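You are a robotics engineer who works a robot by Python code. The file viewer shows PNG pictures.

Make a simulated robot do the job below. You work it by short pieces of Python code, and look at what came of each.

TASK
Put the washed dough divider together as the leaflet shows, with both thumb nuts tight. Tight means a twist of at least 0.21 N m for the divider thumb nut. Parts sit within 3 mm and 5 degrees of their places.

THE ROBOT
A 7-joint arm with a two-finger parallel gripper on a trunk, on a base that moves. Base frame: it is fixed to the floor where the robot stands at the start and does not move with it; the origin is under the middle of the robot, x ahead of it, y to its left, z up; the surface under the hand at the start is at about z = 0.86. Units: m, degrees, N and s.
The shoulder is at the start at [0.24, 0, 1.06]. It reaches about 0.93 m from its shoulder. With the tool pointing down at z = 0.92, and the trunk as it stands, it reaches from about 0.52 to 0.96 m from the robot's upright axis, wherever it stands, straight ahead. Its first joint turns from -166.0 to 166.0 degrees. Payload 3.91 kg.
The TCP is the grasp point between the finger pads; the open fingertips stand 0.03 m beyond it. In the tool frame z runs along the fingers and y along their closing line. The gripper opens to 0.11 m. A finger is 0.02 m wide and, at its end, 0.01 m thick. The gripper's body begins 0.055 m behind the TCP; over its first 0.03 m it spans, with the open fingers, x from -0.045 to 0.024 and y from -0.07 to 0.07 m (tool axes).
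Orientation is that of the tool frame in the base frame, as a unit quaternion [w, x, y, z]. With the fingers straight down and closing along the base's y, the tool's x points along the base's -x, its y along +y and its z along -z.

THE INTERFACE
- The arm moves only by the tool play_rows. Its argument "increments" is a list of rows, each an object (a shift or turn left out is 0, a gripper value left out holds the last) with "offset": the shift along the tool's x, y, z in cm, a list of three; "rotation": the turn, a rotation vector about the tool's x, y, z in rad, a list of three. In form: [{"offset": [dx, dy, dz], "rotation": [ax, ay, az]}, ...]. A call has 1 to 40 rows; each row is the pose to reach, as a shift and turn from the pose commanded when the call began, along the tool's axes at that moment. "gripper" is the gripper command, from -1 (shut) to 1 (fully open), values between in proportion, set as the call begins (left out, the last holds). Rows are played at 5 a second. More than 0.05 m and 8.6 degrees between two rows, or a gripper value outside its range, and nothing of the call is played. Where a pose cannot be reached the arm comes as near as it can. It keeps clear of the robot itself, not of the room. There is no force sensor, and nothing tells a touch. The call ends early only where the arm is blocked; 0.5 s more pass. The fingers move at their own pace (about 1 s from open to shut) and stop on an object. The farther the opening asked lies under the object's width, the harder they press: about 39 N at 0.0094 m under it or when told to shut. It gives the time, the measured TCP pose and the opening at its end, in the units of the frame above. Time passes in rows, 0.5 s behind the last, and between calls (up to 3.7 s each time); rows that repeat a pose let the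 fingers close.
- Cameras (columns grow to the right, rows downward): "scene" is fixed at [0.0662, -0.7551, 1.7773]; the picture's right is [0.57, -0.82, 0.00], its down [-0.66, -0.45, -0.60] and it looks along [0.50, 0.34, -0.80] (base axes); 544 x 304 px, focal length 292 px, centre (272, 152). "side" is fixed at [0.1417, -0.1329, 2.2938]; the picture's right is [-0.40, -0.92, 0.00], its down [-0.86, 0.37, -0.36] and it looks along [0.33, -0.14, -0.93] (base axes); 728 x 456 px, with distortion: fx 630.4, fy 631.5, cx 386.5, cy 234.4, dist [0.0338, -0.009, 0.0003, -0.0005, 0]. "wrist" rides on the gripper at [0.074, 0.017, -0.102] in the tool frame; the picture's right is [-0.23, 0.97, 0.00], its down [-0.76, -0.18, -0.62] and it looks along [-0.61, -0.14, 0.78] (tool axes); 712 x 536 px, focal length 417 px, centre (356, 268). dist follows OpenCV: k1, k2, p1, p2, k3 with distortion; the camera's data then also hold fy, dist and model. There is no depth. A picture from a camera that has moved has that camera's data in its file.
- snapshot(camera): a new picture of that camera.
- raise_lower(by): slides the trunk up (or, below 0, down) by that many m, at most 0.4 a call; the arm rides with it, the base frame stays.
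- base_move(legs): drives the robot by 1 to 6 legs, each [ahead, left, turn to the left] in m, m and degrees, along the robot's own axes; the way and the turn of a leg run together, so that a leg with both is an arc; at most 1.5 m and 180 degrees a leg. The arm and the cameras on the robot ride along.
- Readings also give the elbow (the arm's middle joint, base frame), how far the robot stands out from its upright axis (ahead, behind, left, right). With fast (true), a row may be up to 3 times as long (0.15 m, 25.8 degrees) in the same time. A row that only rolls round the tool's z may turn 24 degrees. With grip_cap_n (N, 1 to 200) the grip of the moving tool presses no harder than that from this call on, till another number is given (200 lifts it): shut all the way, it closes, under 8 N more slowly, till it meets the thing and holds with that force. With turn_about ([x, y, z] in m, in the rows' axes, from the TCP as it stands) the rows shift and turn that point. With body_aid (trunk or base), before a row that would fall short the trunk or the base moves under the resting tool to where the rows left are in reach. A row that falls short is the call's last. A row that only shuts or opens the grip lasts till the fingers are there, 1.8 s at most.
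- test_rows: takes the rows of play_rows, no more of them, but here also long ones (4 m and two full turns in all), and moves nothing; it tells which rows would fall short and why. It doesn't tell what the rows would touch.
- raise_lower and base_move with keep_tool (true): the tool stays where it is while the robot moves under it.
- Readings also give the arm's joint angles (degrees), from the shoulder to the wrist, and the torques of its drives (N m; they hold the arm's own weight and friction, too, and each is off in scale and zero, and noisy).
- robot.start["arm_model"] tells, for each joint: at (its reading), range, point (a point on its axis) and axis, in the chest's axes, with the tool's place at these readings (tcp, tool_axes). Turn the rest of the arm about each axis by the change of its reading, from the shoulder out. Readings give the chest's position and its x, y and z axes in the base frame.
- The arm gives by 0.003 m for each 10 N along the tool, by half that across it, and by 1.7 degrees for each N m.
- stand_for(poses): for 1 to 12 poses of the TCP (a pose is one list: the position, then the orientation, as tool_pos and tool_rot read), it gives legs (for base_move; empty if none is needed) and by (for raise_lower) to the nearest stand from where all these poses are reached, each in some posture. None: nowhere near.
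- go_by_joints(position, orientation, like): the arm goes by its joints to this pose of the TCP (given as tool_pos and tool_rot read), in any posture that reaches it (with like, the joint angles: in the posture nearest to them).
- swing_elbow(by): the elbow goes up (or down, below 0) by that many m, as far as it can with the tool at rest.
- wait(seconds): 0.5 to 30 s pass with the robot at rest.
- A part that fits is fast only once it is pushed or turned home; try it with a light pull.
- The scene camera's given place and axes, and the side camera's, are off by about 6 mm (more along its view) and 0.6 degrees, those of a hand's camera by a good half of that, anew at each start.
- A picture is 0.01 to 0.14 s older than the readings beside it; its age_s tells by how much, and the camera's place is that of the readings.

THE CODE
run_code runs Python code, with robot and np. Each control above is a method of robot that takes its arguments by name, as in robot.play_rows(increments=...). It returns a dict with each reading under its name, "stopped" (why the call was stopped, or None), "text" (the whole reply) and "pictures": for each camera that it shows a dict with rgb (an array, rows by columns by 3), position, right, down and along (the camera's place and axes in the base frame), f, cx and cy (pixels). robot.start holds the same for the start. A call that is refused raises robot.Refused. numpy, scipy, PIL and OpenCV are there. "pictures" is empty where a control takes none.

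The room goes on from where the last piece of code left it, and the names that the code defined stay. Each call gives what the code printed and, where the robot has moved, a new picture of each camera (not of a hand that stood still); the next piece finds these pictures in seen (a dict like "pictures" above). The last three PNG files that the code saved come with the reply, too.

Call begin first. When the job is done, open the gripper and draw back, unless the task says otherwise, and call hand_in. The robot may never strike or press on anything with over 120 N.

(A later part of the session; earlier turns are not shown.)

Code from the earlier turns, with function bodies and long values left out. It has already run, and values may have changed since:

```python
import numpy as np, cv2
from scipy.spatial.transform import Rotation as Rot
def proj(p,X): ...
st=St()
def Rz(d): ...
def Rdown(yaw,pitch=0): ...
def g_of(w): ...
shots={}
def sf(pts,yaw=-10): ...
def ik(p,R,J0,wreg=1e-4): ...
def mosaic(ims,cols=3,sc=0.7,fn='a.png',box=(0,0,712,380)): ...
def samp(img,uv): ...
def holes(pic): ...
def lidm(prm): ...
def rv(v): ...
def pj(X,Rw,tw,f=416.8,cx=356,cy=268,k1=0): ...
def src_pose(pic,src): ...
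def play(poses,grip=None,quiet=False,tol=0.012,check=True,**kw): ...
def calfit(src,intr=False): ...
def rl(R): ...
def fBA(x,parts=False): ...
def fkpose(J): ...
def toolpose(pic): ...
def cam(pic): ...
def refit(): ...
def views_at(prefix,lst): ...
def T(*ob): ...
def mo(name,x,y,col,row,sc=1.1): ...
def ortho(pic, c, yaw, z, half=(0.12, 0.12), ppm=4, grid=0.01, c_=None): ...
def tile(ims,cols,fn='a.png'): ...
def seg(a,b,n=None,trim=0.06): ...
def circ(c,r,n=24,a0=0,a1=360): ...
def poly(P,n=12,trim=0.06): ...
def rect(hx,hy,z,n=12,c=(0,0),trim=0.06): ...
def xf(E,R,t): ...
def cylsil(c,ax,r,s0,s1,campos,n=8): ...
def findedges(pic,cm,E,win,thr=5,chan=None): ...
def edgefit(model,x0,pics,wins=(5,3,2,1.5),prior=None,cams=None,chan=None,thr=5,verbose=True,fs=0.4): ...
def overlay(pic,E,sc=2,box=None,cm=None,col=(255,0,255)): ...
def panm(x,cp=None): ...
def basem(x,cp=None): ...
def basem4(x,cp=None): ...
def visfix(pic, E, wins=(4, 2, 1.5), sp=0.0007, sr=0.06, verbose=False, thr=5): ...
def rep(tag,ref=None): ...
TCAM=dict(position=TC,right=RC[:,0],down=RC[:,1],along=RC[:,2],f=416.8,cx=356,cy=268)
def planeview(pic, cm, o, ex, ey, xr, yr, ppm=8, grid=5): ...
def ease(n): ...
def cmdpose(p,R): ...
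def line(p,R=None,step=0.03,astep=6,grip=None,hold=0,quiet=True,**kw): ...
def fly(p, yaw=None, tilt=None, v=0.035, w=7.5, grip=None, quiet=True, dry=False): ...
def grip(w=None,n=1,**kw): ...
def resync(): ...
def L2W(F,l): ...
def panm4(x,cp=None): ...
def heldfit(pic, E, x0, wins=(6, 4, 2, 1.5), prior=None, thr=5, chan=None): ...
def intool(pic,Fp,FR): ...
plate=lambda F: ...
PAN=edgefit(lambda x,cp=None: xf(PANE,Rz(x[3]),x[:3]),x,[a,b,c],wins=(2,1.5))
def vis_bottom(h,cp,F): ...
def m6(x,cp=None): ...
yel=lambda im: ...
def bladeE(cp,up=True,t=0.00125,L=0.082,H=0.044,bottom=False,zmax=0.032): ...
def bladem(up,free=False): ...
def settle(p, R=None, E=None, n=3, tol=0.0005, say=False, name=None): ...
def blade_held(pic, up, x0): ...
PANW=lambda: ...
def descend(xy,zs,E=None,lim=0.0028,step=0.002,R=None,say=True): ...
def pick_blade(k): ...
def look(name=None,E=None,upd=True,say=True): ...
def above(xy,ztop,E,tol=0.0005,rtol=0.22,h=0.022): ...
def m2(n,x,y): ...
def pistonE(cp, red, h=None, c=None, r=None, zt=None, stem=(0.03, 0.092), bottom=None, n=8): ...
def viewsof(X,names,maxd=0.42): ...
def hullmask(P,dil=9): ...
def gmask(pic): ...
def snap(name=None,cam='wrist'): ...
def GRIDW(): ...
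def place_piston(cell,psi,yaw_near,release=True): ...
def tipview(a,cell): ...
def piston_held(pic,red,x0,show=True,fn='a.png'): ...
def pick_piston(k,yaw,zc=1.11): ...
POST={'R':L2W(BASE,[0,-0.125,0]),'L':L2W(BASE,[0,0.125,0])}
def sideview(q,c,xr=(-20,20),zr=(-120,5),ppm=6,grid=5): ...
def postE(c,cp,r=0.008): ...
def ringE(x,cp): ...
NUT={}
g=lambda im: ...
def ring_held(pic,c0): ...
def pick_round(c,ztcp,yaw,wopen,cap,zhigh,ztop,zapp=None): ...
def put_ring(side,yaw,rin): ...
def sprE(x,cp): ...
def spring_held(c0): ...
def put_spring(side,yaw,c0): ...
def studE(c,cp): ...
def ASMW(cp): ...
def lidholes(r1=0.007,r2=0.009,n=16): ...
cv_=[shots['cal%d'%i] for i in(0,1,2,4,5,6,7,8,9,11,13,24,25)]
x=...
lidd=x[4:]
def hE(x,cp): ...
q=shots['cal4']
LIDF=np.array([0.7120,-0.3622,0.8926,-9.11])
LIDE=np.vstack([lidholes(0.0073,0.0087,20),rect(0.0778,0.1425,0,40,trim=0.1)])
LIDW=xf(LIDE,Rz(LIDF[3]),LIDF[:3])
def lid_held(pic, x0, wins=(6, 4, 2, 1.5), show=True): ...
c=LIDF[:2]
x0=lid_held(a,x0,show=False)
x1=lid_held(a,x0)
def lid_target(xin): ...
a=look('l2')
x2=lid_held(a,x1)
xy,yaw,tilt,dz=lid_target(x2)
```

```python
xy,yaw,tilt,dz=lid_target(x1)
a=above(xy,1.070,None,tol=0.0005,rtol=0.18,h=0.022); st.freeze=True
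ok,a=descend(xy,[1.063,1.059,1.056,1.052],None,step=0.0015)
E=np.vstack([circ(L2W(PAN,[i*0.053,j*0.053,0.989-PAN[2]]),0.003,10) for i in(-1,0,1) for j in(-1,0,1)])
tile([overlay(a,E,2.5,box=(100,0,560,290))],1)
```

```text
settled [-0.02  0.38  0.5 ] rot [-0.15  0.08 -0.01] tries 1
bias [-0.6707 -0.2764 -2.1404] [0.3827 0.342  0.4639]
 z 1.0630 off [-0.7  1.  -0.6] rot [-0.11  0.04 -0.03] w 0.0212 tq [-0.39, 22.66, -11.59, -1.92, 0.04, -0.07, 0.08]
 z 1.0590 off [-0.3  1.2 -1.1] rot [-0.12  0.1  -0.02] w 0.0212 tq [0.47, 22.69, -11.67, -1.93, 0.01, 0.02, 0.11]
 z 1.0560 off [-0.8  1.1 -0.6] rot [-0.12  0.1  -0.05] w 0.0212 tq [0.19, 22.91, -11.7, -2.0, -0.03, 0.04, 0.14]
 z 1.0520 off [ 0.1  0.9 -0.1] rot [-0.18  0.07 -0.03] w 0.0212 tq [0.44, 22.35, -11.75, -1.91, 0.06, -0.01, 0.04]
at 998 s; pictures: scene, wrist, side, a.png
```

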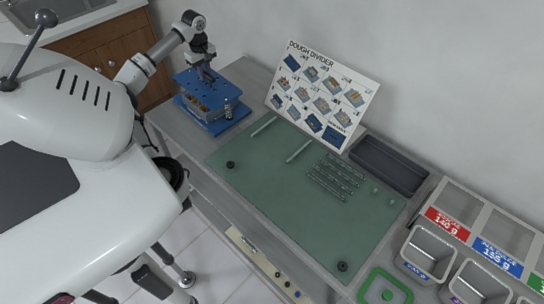

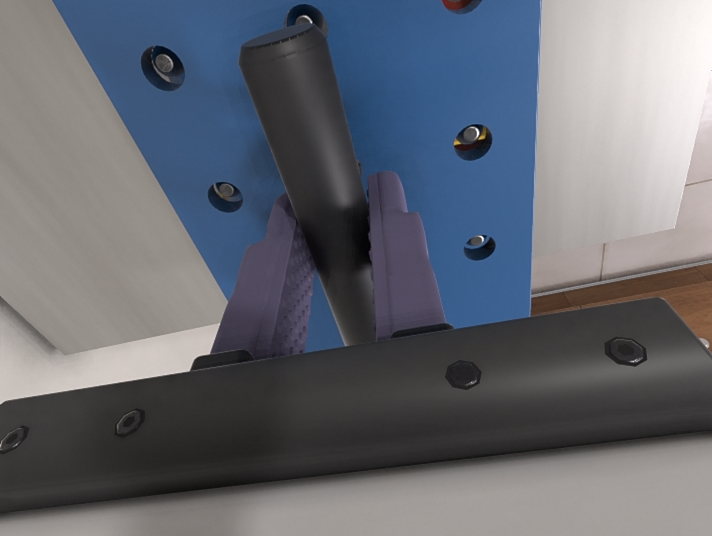

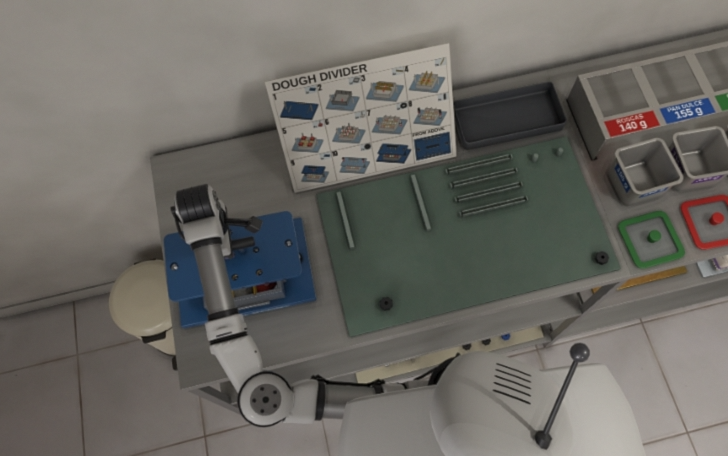

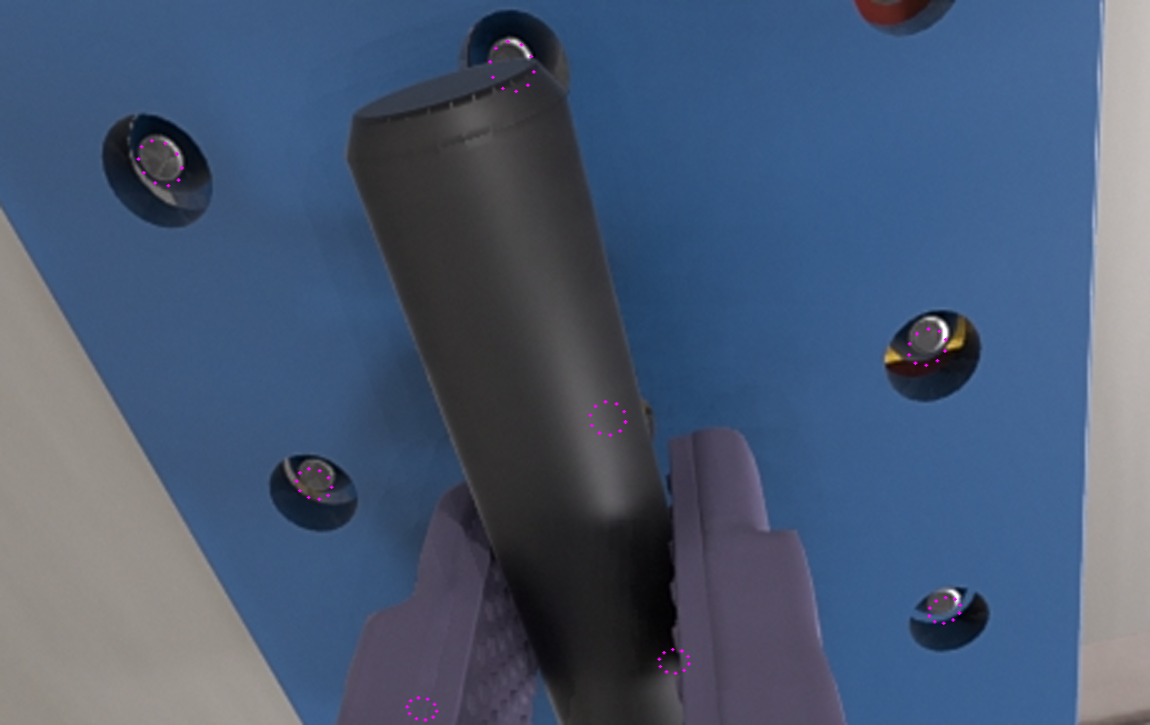

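```python
st.b[1]+=0.0009; st.b[0]-=0.0002
ok,a=descend(xy,[1.048,1.045,1.042,1.039,1.037,1.035,1.033],None,step=0.0015,lim=0.003)
x3=lid_held(a,x1); p,R=a['pose']; print('lid top',p+R@x3[:3],Rot.from_matrix(R@rv(x3[3:])).as_euler('ZYX',degrees=True))
```

```text
z 1.0480 off [ 0.4 -1.  -0.6] rot [-0.14  0.06 -0.01] w 0.0212 tq [0.07, 22.44, -11.55, -2.4, 0.1, 0.07, 0.15]
 z 1.0450 off [ 0.1 -0.7 -0.4] rot [-0.11  0.08  0.04] w 0.0212 tq [0.03, 22.68, -11.84, -1.94, 0.07, 0.0, 0.08]
 z 1.0420 off [0.4 0.3 0.1] rot [-0.14  0.08 -0.04] w 0.0212 tq [0.47, 23.04, -11.75, -1.79, 0.07, 0.1, 0.16]
 z 1.0390 off [-0.5 -1.3  0.5] rot [-0.09  0.1  -0.05] w 0.0212 tq [0.0, 22.53, -11.84, -1.71, -0.1, -0.06, 0.08]
 z 1.0370 off [-0.4 -1.2  0.5] rot [-0.12  0.09 -0.06] w 0.0212 tq [-0.08, 22.26, -11.98, -1.48, -0.06, 0.0, 0.06]
 z 1.0350 off [-1.3 -0.9  2. ] rot [ 0.14 -0.06 -0.07] w 0.0212 tq [0.15, 20.91, -11.21, -1.98, -0.28, 0.21, 0.13]
 z 1.0330 off [-1.2 -0.9  3.7] rot [ 0.1  -0.1  -0.06] w 0.0212 tq [0.4, 18.33, -7.85, -1.41, -0.02, 0.07, 0.14]
CONTACT at [ 0.6987 -0.0015  1.0367]
lid in hand: shift [-0.26 -0.06  0.55] rot [0.04 0.18 0.1 ] centre [-1.28 -0.31 61.12] n 116 med 0.28
lid top [ 0.6993 -0.0002  0.9756] [-11.424   -0.1223  -0.066 ]
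at 1004 s; pictures: scene, wrist, side, a.png
```

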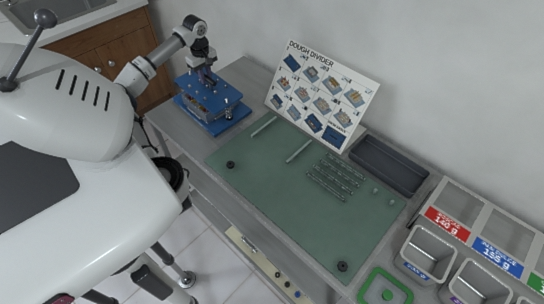

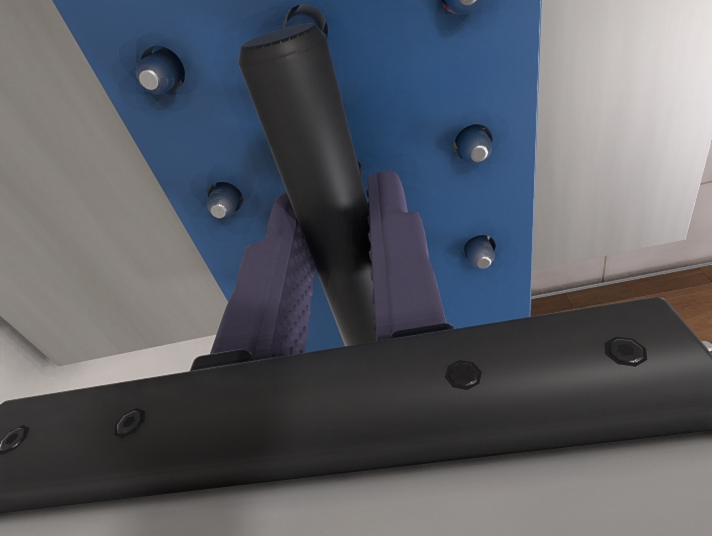

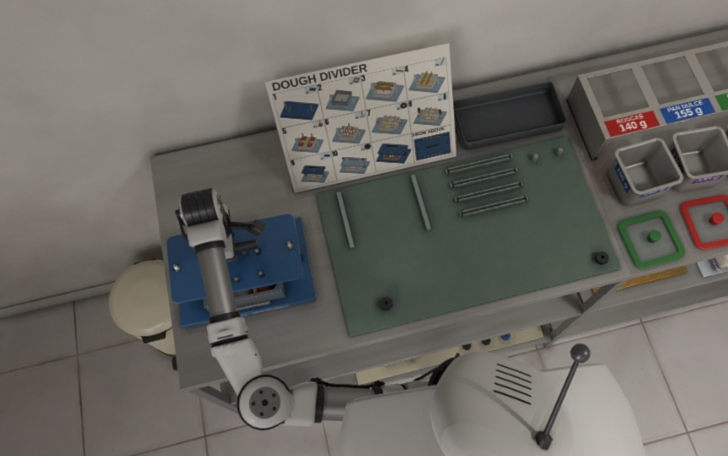

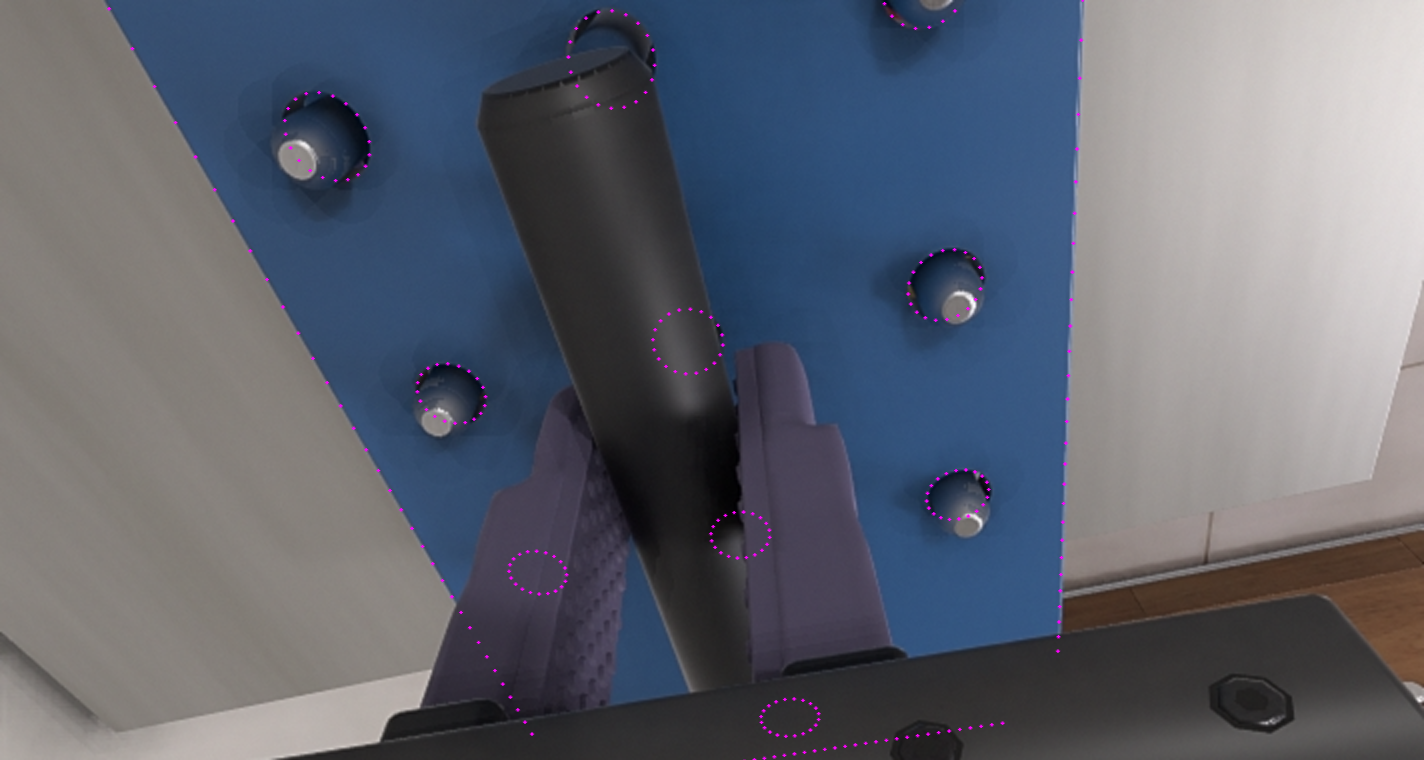

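```python
st.freeze=False
grip(0.045,n=4); fly([*xy,1.12],tilt=[0,0,0],v=0.02); st.samples=[]; look()
LV=[]
for i,(p,y) in enumerate([([0.67,-0.15,1.10],79),([0.70,-0.10,1.13],169),([0.745,0.06,1.13],169),([0.725,0.14,1.09],259)]):
    fly(p,y,grip=g_of(0.06)); LV.append(look('lv%d'%i,say=False))
def m6(x,cp=None): return xf(LIDE,rv([x[4],x[5],0])@Rz(x[3]),x[:3])
xl=edgefit(m6,[0.6995,0,0.976,-11.3,0,0],LV,wins=(4,2,1.5)); print(np.degrees(xl[4:]))
mosaic(LV,2,1.1,'a.png')
```

```text
look None pos [ 0.7003 -0.0008  1.1207] off(mm) [ 0.4  -0.18  0.72] rot [ 0.09  0.03 -0.07] bias [-0.5  0.4 -1.4] w 0.0454 J7 95.8 tq [0.47, 18.0, -6.95, -1.6, 0.1, 0.06, 0.11]
n 799 med 0.32 x [  0.6995  -0.       0.9764 -11.3493   0.0027  -0.0045]
[ 0.1531 -0.2602]
at 1019 s; pictures: scene, wrist, side, a.png
```

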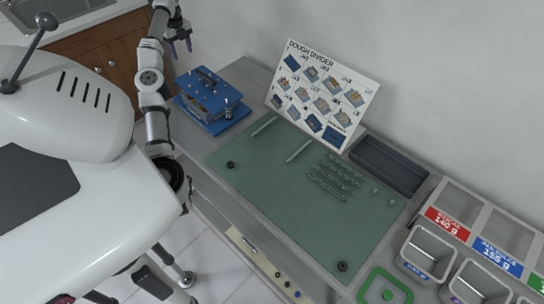

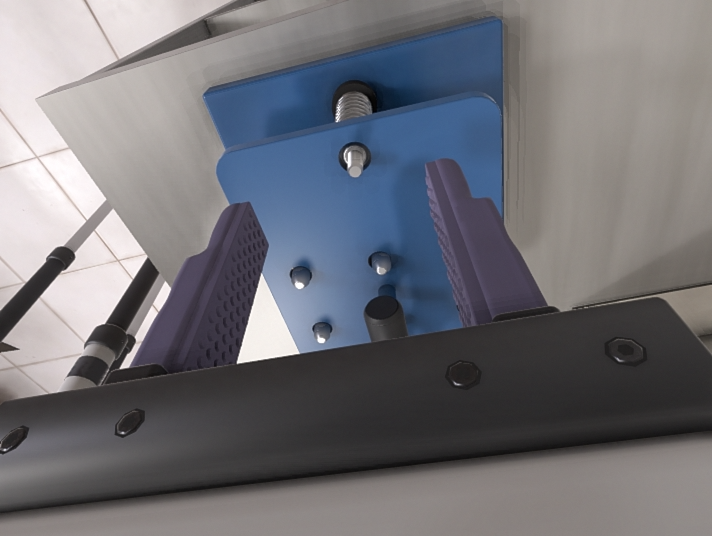

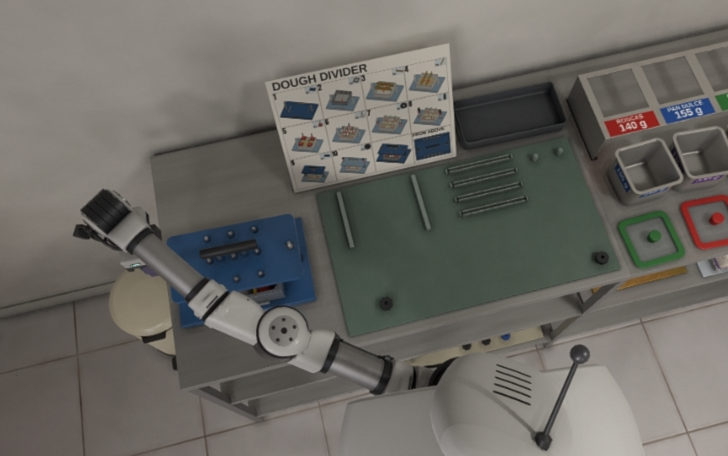

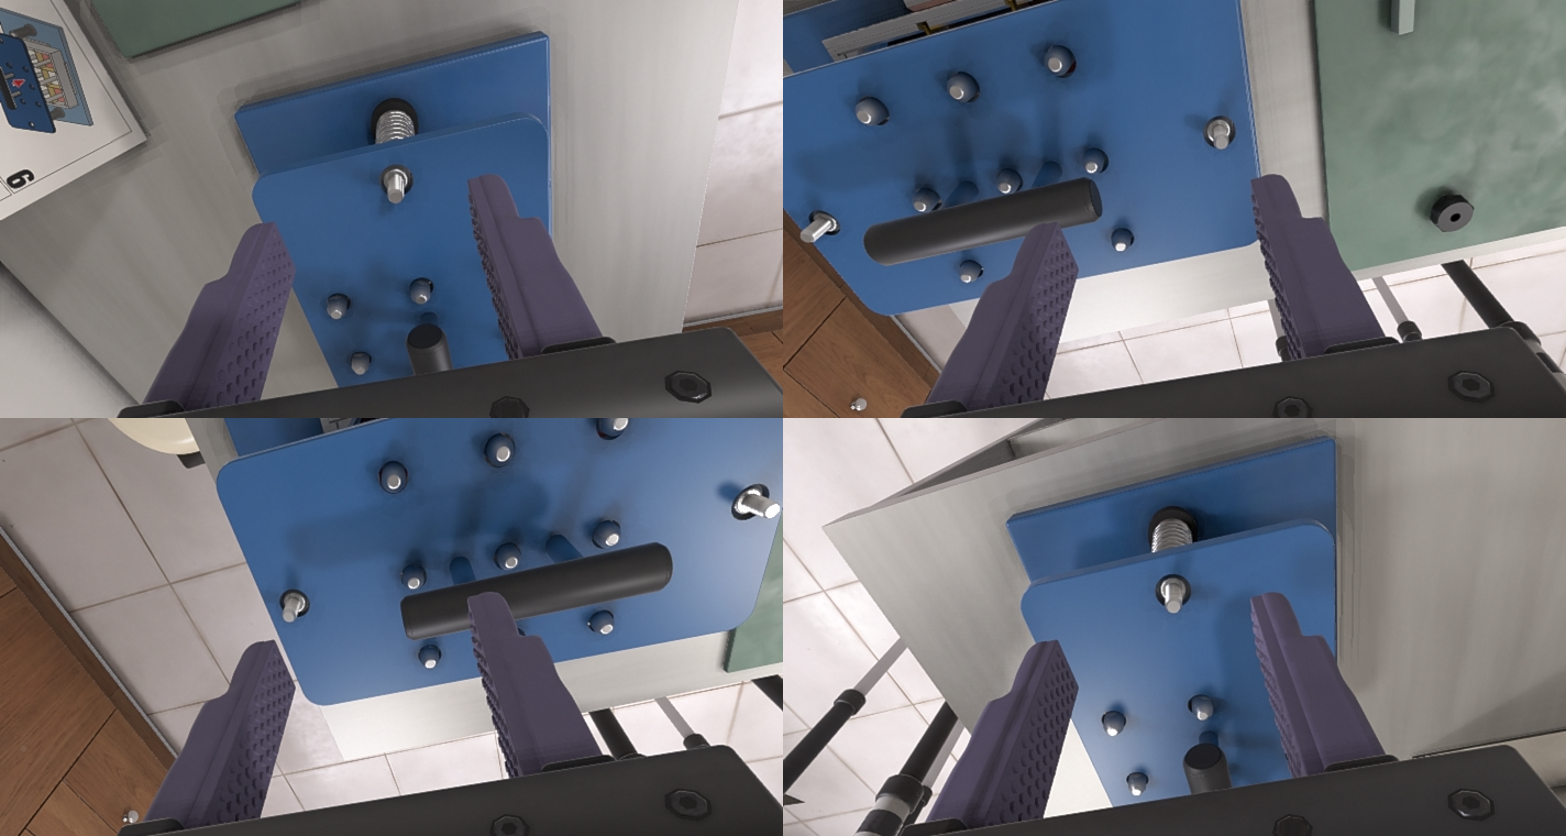

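```python
LIDN=m6(xl)
for q in LV: visfix(q,LIDN,verbose=True)
STUD={}
for k,vs in(('R',LV[:3]),('L',LV[1:])):
    x=edgefit(lambda x,cp: np.vstack([cylsil([x[0],x[1],0.8833],[0,0,1],x[2],0.098,0.109,cp,8)]),[*POST[k][:2],0.004],vs,wins=(3,2,1.5)); print(k,(x[:2]-POST[k][:2])*1000); STUD[k]=np.r_[(x[:2]+POST[k][:2])/2,0.995]
def nut_held(pic,c0,fn='a.png'):
    pic=dict(pic,hm=None)
    m=lambda x,cp=None: circ(np.array(x[:3]),x[3],24)
    x=edgefit(m,[*c0,0.0041],[pic],(5,3,1.5),prior=lambda x:[(x[2]-c0[2])*3000],cams=[TCAM],thr=2,verbose=False)
    print('nut hole centre in hand',np.round(x*1000,2),'expected',np.round(np.array(c0)*1000,2))
    tile([overlay(dict(pic,rgb=g(pic['rgb'])),np.vstack([m(x),circ(x[:3],0.014,24)]),4,box=(240,110,450,290),cm=TCAM)],1,fn); return x[:3]
fly([0.66,0.0,1.12],200); fly([0.58,-0.2,1.10],100)
c0=pick_round(NUT['a'][0],0.9045,71.5,0.044,20,1.03,0.888)
nin=nut_held(shots['ph'],c0)
```

```text
visfix n 129 med 0.17 d [-0.39 -0.06  0.75 -1.29  0.45 -3.97]
visfix n 267 med 0.41 d [-0.1  -0.05 -2.16  6.5   3.94 -0.59]
visfix n 271 med 0.17 d [ 0.06 -0.31  0.12  1.17 -0.87  0.5 ]
visfix n 136 med 0.16 d [-0.9   0.19 -1.32 -2.82  1.06 -1.17]
n 45 med 0.3 x [ 0.6758 -0.1217  0.0042]
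R [0.1227 0.4334]
n 47 med 0.36 x [0.7242 0.1228 0.0041]
L [-0.3908 -0.4597]
settled [0.4  0.72 0.19] rot [ 0.04 -0.06  0.19] tries 3
look pc pos [ 0.4924 -0.2754  0.9047] off(mm) [0.39 0.73 0.19] rot [ 0.07 -0.03  0.19] bias [-0.5 -0.3 -0.6] w 0.0302 J7 42.9 tq [0.09, 10.34, -6.17, -1.68, 0.02, 0.01, 0.12]
width 0.0302
nut hole centre in hand [ 1.6   0.09 16.69  4.26] expected [ 0.83  0.   16.69]
at 1039 s; pictures: scene, wrist, side, a.png
```

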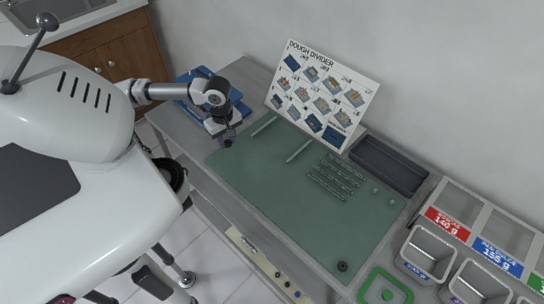

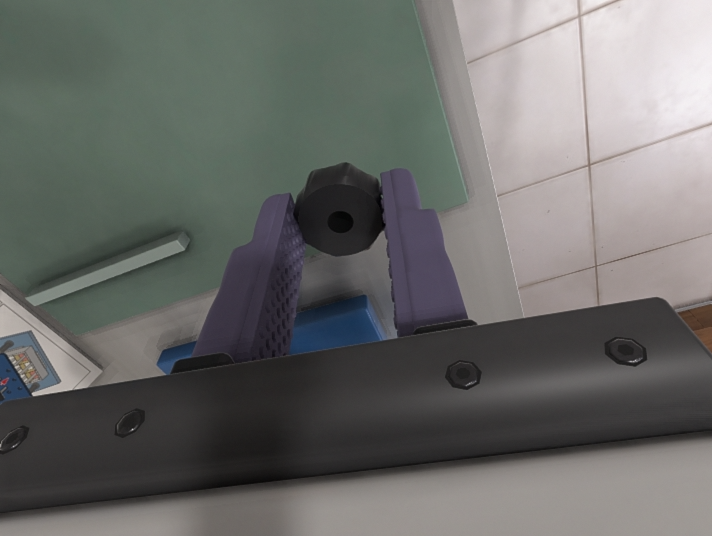

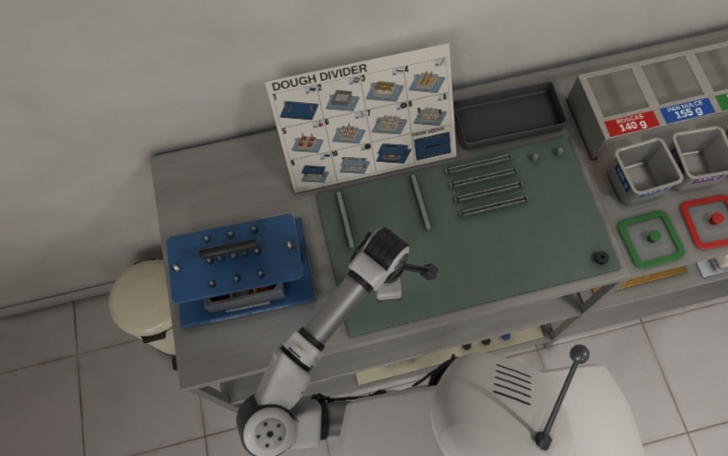

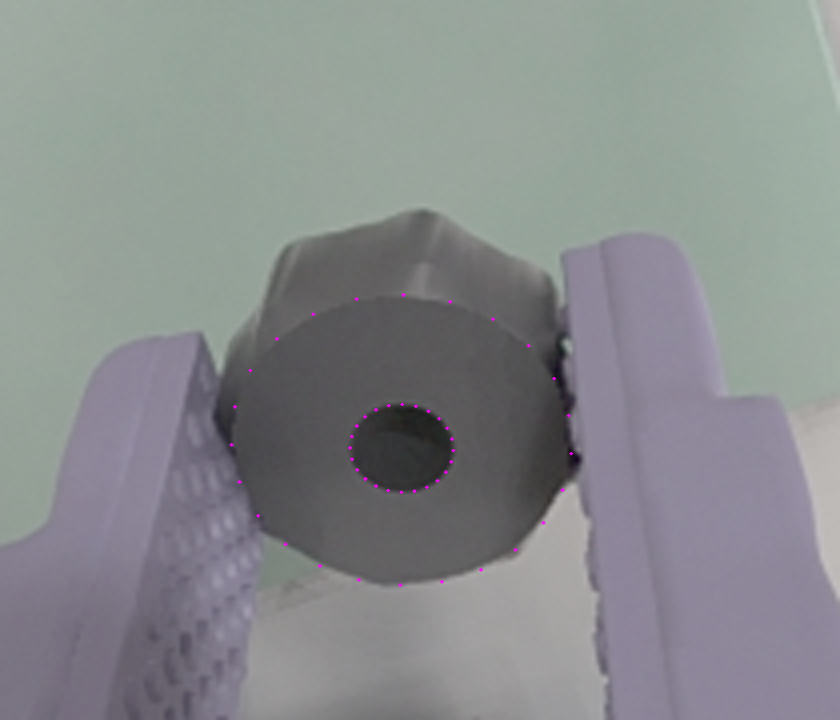

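```python
nin=np.array([0.0013,0.0,0.0172])
def TOPW(cp): return np.vstack([LIDN,studE(STUD['R'],cp),studE(STUD['L'],cp)])
def nutxy(side,yaw,nin): return (STUD[side]-Rdown(yaw)@[nin[0],nin[1],0])[:2]
st.heldmask=hullmask(np.vstack([circ(nin,0.0165)[:,:3],circ(nin+[0,0,0.014],0.0165)[:,:3]]))
fly([0.58,-0.22,1.09],170)
xy=nutxy('R',305,nin); fly([*xy,1.09],305); look(E=TOPW); st.samples=[]
a=above(xy,1.037,TOPW,tol=0.0004,rtol=0.25,h=0.02); shots['n0']=a; st.freeze=True
print(st.r['joint angles'])
ok,a=descend(xy,[1.033,1.031,1.029,1.027,1.025,1.022,1.019],TOPW,step=0.001,lim=0.0018)
tile([overlay(shots['n0'],TOPW(cam(shots['n0'])['position']),1.5),overlay(a,TOPW(cam(a)['position']),1.5)],1)
```

```text
look None pos [ 0.6753 -0.1212  1.0881] off(mm) [-1.21  1.77 -1.95] rot [-0.16 -0.07 -0.24] bias [-0.7 -1.  -1.4] w 0.0302 J7 -150.2 tq [0.44, 15.31, -7.56, -3.24, -0.03, -0.05, 0.11]
settled [ 0.39  0.7  -0.2 ] rot [-0.04  0.05  0.21] tries 3
bias [-1.1747 -0.3666 -1.8974] [0.5566 0.6256 0.4644]
[-88.8, 108.9, 80.0, 97.4, 69.5, 97.3, -151.9]
 z 1.0330 off [0.5 0.6 0.2] rot [-0.05  0.08  0.16] w 0.0302 tq [0.86, 14.48, -7.75, -2.35, 0.12, -0.03, 0.06]
 z 1.0310 off [ 0.6  0.  -0.2] rot [-0.04  0.13  0.07] w 0.0302 tq [-0.1, 14.69, -8.02, -2.41, 0.1, -0.02, 0.07]
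 z 1.0290 off [-0.1  0.9  0.2] rot [-0.08  0.07  0.08] w 0.0302 tq [0.27, 14.63, -8.03, -2.6, 0.05, 0.01, 0.09]
 z 1.0270 off [0.3 0.2 1.3] rot [-0.06  0.12  0.09] w 0.0302 tq [0.35, 14.36, -7.64, -3.43, 0.4, -0.26, 0.12]
 z 1.0250 off [0.2 0.3 0.9] rot [-0.04  0.11  0.05] w 0.0302 tq [0.22, 14.52, -8.01, -2.82, 0.09, -0.1, 0.14]
 z 1.0220 off [-0.2  0.9 -0.9] rot [-0.02  0.05  0.13] w 0.0302 tq [0.86, 15.76, -8.38, -2.45, -0.06, 0.12, 0.04]
 z 1.0190 off [0.1 0.5 0.2] rot [-0.12  0.21  0.1 ] w 0.0302 tq [-0.33, 14.7, -7.95, -2.98, 0.52, -0.36, 0.06]
at 1061 s; pictures: scene, wrist, side, a.png
```

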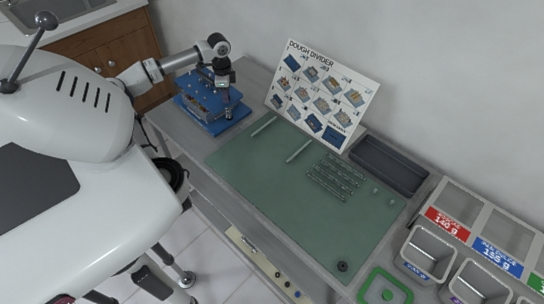

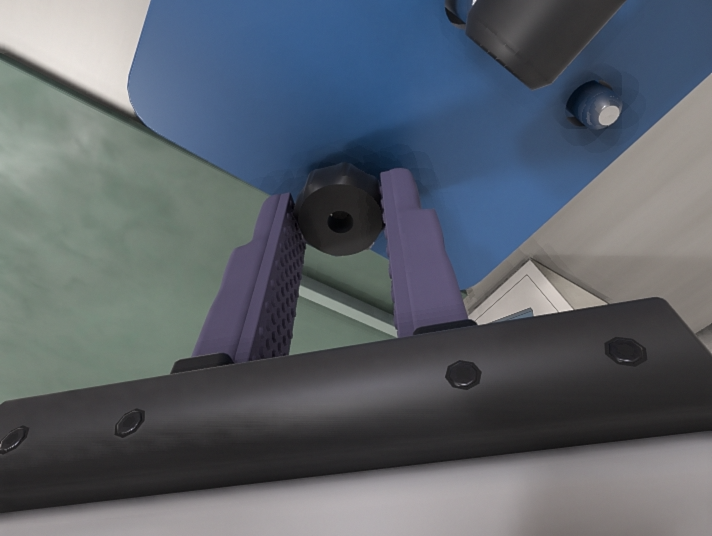

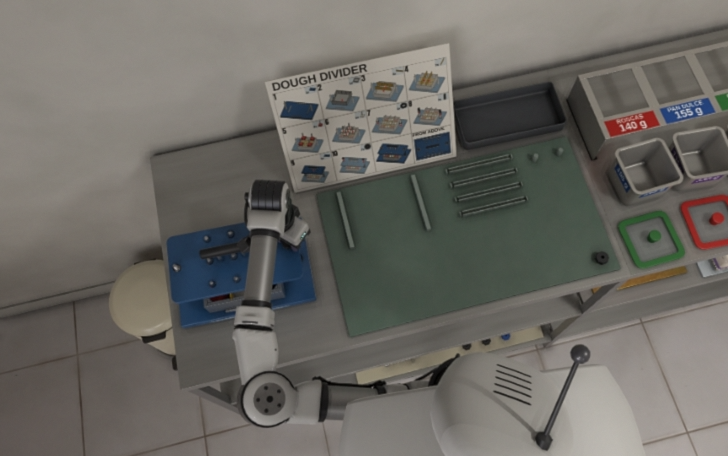

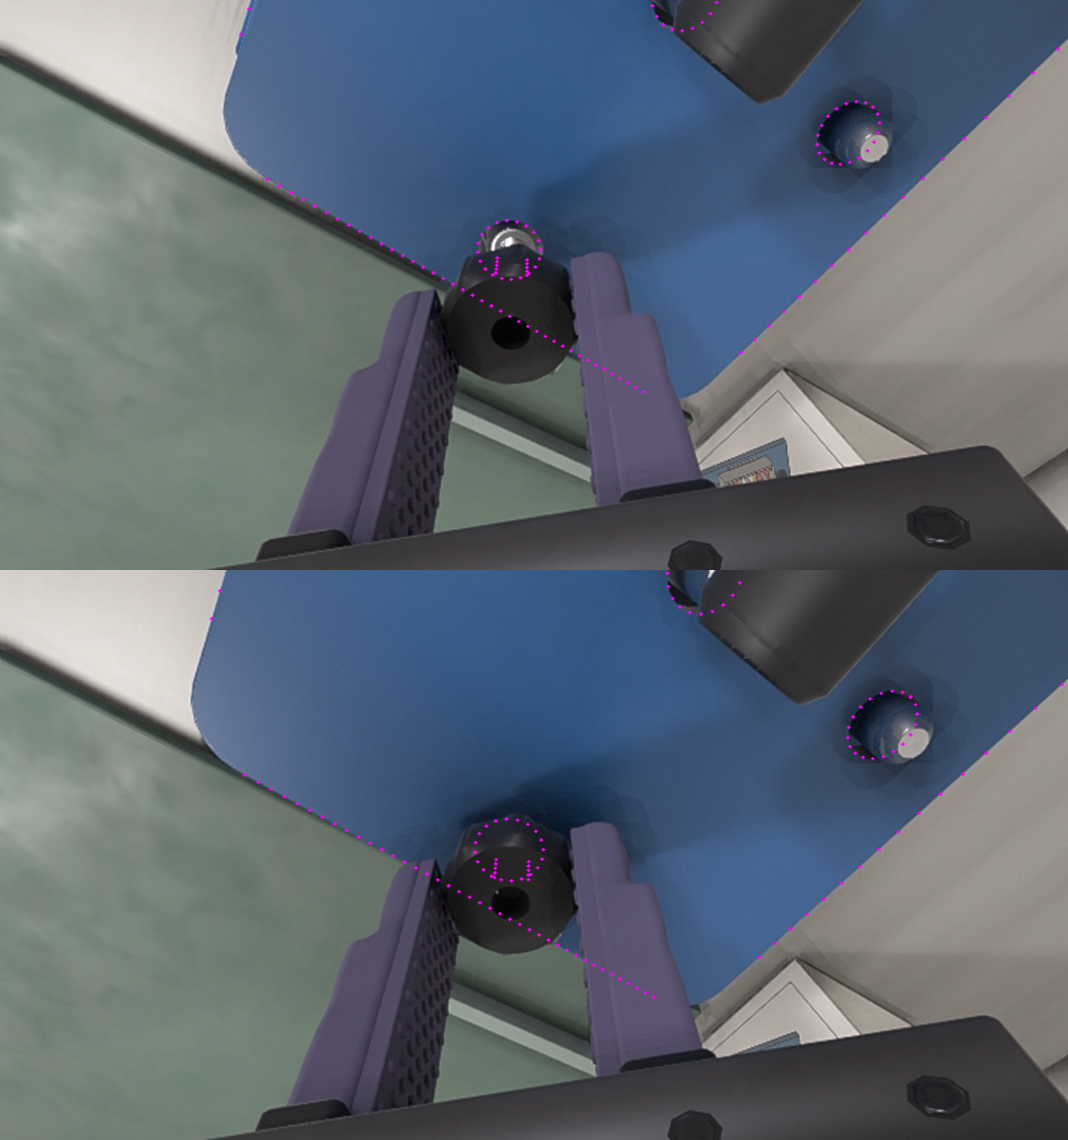

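```python
ok,a=descend(xy,[1.0175,1.016,1.0145,1.013,1.0115,1.010],TOPW,step=0.001,lim=0.0022)
nut_held(a,nin)
```

```text
z 1.0175 off [-0.4  0.2  0.7] rot [0.   0.12 0.12] w 0.0303 tq [-0.01, 15.2, -8.02, -3.26, 0.31, -0.15, 0.12]
 z 1.0160 off [-0.3  0.3  2.2] rot [-0.    0.2   0.12] w 0.0302 tq [0.73, 14.08, -7.04, -2.72, 0.34, -0.72, 0.1]
CONTACT at [ 0.6762 -0.1228  1.0182]
nut hole centre in hand [ 1.31 -0.02 17.2   4.21] expected [ 1.3  0.  17.2]
at 1062 s; pictures: scene, wrist, side, a.png
```

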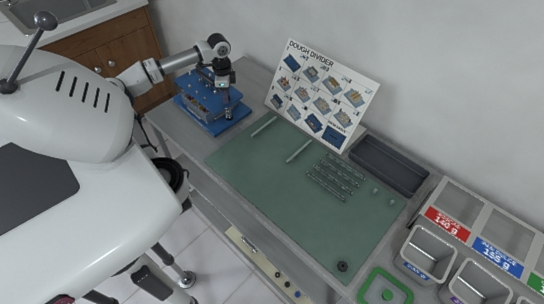

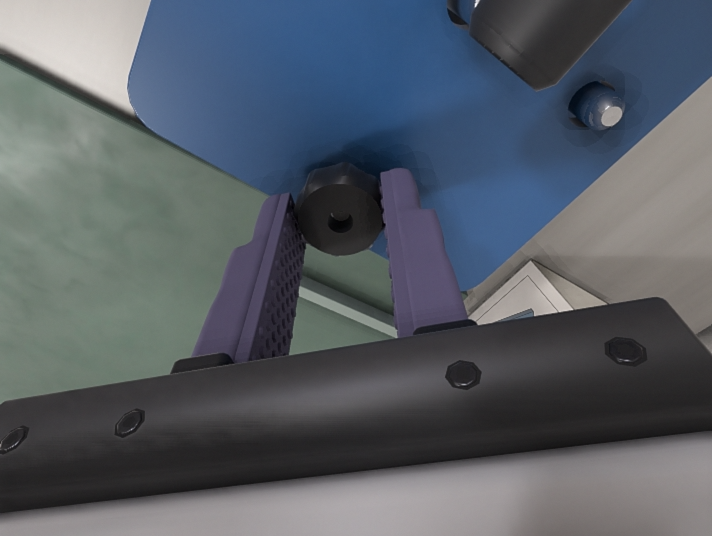

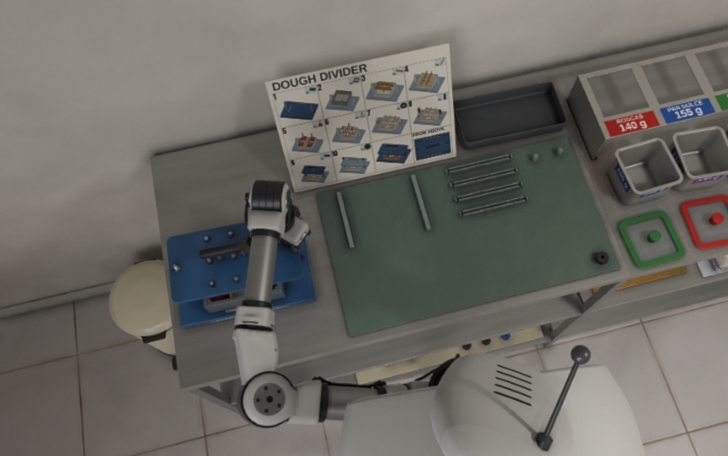

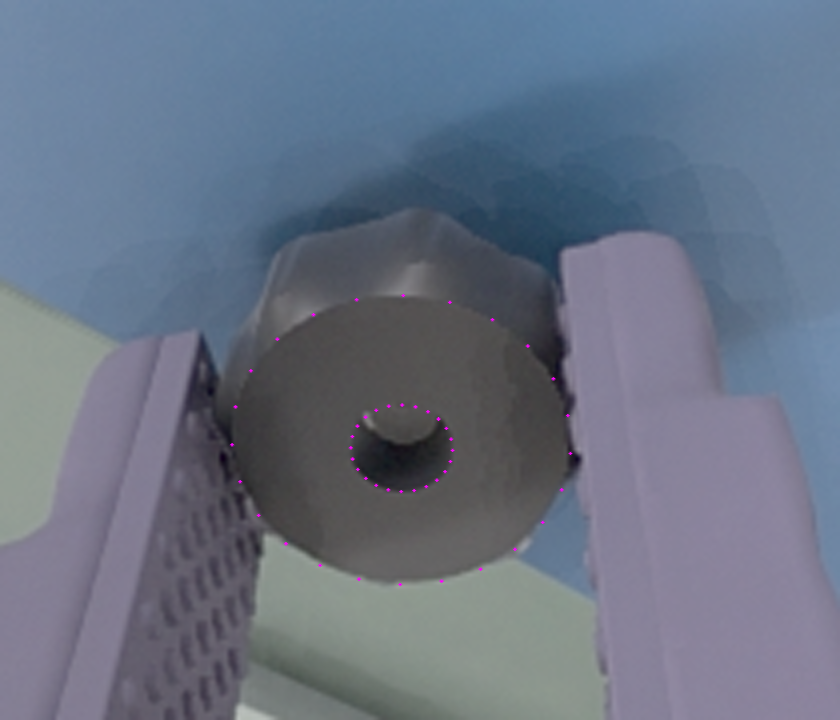

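```python
def turn(side,dyaw,z,nin,astep=12):
    n=int(np.ceil(abs(dyaw)/astep)); ps=[]; z0=st.dp[2]
    for i in range(1,n+1):
        y=st.yaw+dyaw*i/n; p=np.r_[nutxy(side,y,nin),z0+(z-z0)*i/n]; ps.append(cmdpose(p,Rdown(y)))
    play(ps,quiet=True); st.yaw=y; st.dp=p; st.dR=Rdown(y)
def nutcrop(a): return cv2.resize(g(a['rgb'][150:270,280:400]),None,fx=2.5,fy=2.5,interpolation=cv2.INTER_CUBIC)
def status(tag=''):
    a=look(upd=False,say=False); p,R=a['pose']; t=st.r['joint torques']
    print(tag,'yaw %.0f'%st.yaw,'z %.4f'%p[2],'off',np.round((p-st.dp)*1000,1),'rot',np.round(np.degrees(rl(R@st.dR.T)),2),'w',st.r['width'],'J7',st.r['joint angles'][6],'tq',t); return a
crops=[nutcrop(a)]
for i in range(10):
    turn('R',-30,1.016-0.00012*(i+1),nin); a=status(); crops.append(nutcrop(a))
    if abs(st.r['joint torques'][6]-0.11)>0.2: break
tile(crops,6)
```

```text
yaw 275 z 1.0183 off [0.1 0.1 2.4] rot [-0.02  0.29  0.18] w 0.0302 J7 -123.4 tq [0.59, 13.6, -6.44, -1.95, 0.19, 0.09, 0.14]
 yaw 245 z 1.0180 off [ 1.  -0.4  2.3] rot [0.24 0.32 0.24] w 0.0302 J7 -94.2 tq [1.38, 13.06, -6.66, -1.75, 0.51, -0.97, 0.08]
 yaw 215 z 1.0184 off [ 0.8 -0.5  2.7] rot [0.15 0.23 0.11] w 0.0302 J7 -64.0 tq [0.52, 13.56, -6.79, -1.43, 0.11, -0.2, 0.18]
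 yaw 185 z 1.0185 off [ 0.9 -0.4  3. ] rot [0.16 0.16 0.36] w 0.0302 J7 -33.9 tq [-0.48, 13.3, -6.23, -2.2, 0.74, -0.48, 0.13]
 yaw 155 z 1.0179 off [ 0.5 -0.6  2.5] rot [-0.04  0.06  0.05] w 0.0302 J7 -3.5 tq [-1.19, 12.9, -5.52, -1.47, 0.29, 0.41, 0.13]
 yaw 125 z 1.0169 off [ 0.5 -1.   1.6] rot [0.03 0.03 0.03] w 0.0302 J7 26.7 tq [-0.97, 14.27, -6.35, -1.89, 0.25, 0.41, 0.18]
 yaw 95 z 1.0169 off [ 0.4 -1.1  1.7] rot [ 0.09  0.12 -0.  ] w 0.0302 J7 56.1 tq [0.39, 14.19, -6.32, -2.54, 0.58, -0.25, 0.17]
 yaw 65 z 1.0175 off [-0.2 -0.8  2.5] rot [0.05 0.11 0.5 ] w 0.0302 J7 85.9 tq [0.29, 13.66, -6.92, -2.62, 0.66, -0.28, 0.1]
 yaw 35 z 1.0173 off [-0.3 -0.7  2.3] rot [0.04 0.08 0.11] w 0.0302 J7 116.4 tq [0.3, 13.84, -6.64, -2.86, 0.61, -0.29, 0.17]
 yaw 5 z 1.0174 off [-0.1 -0.1  2.6] rot [0.11 0.29 0.34] w 0.0302 J7 145.6 tq [1.09, 14.22, -7.3, -2.88, 0.91, -1.17, 0.18]
at 1072 s; pictures: scene, wrist, side, a.png
```

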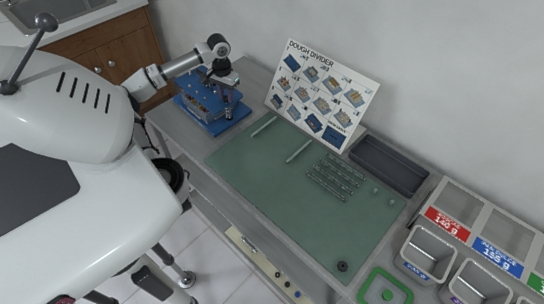

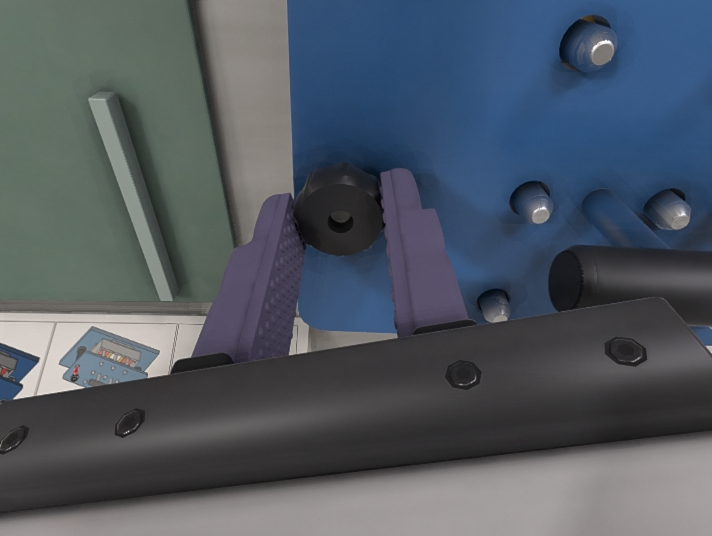

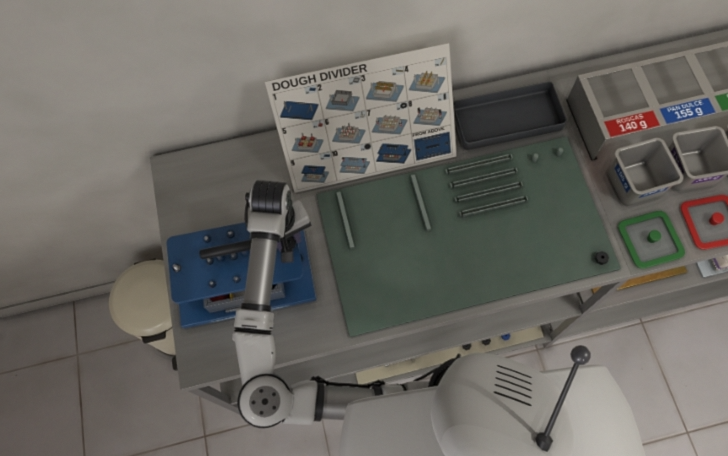

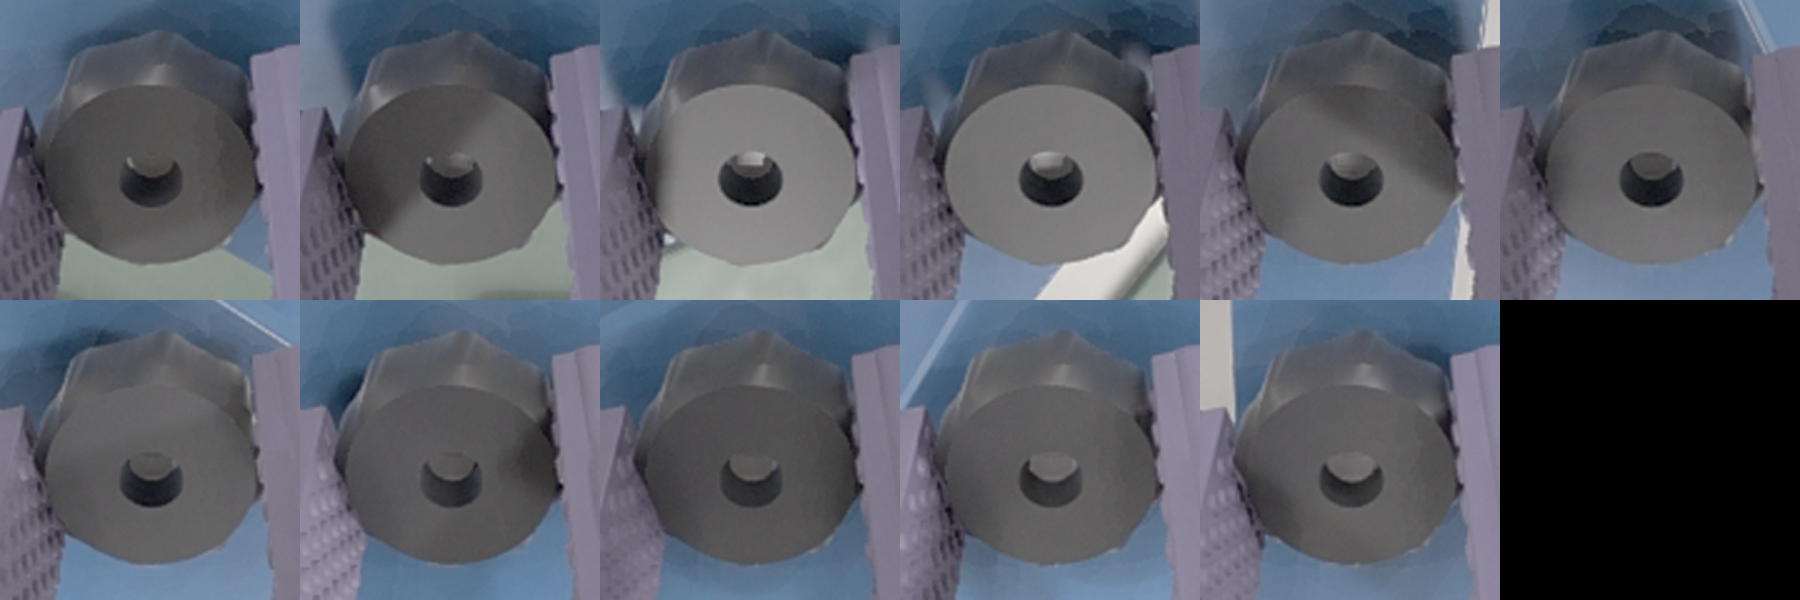

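```python
STUD['R'][:2]+=[0.0003,-0.0006]
Z0=np.zeros(3)
def regrip(side,yaw,z,cap=20):
    grip(0.044,n=3); st.freeze=False
    fly([*STUD[side][:2],z+0.002],yaw,w=8); st.samples=[]
    look(say=False); line([*STUD[side][:2],z+0.004],step=0.002); look(say=False); line([*STUD[side][:2],z],step=0.002); a=settle([*STUD[side][:2],z],tol=0.0007); st.freeze=True
    grip(None,n=2,grip_cap_n=cap); st.r=robot.wait(seconds=1.5); return status('gripped')
def stroke(side,total,z,chunk=35,lim=0.13):
    crops=[]; n=int(round(total/chunk))
    for i in range(n):
        z-=0.00125*chunk/360; turn(side,-chunk,z,Z0); a=status(); crops.append(nutcrop(a))
        if abs(st.r['joint torques'][6]-0.12)>lim: print('TORQUE'); return True,z,crops
    return False,z,crops
a=regrip('R',320,1.0172); cr=[nutcrop(a)]
hit,z,c=stroke('R',315,1.0165); cr+=c[2::3]
if not hit:
    a=regrip('R',320,1.016); cr.append(nutcrop(a))
    hit,z,c=stroke('R',315,1.0153); cr+=c[2::3]
tile(cr,4)
```

```text
Traceback (most recent call last):
  File "code86", line 15, in <module>
    a=regrip('R',320,1.0172); cr=[nutcrop(a)]
  File "code86", line 6, in regrip
    fly([*STUD[side][:2],z+0.002],yaw,w=8); st.samples=[]
    ~~~^^^^^^^^^^^^^^^^^^^^^^^^^^^^^^^^^^^
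  File "code29", line 18, in fly
    r=play(ps,grip,quiet=quiet); st.dp,st.dR,st.yaw=p,Rdown(yaw)@rv(t1),yaw
  File "code17", line 10, in play
    if not t.startswith('every row is in reach'): raise RuntimeError('not in reach: '+t)
                                                  ^^^^^^^^^^^^^^^^^^^^^^^^^^^^^^^^^^^^^^
RuntimeError: not in reach: would fall short: row 33, 34, 35, 36, 37, 38, 39, 40 (row 33: joint 6, 7 at its end (1 is at the shoulder); short by 0.0 m and 150.0 degrees; another posture of the arm reaches the last pose; with body_aid the robot looks for a place from which the rows are in reach)
at 1073 s; pictures: scene, wrist, side
```

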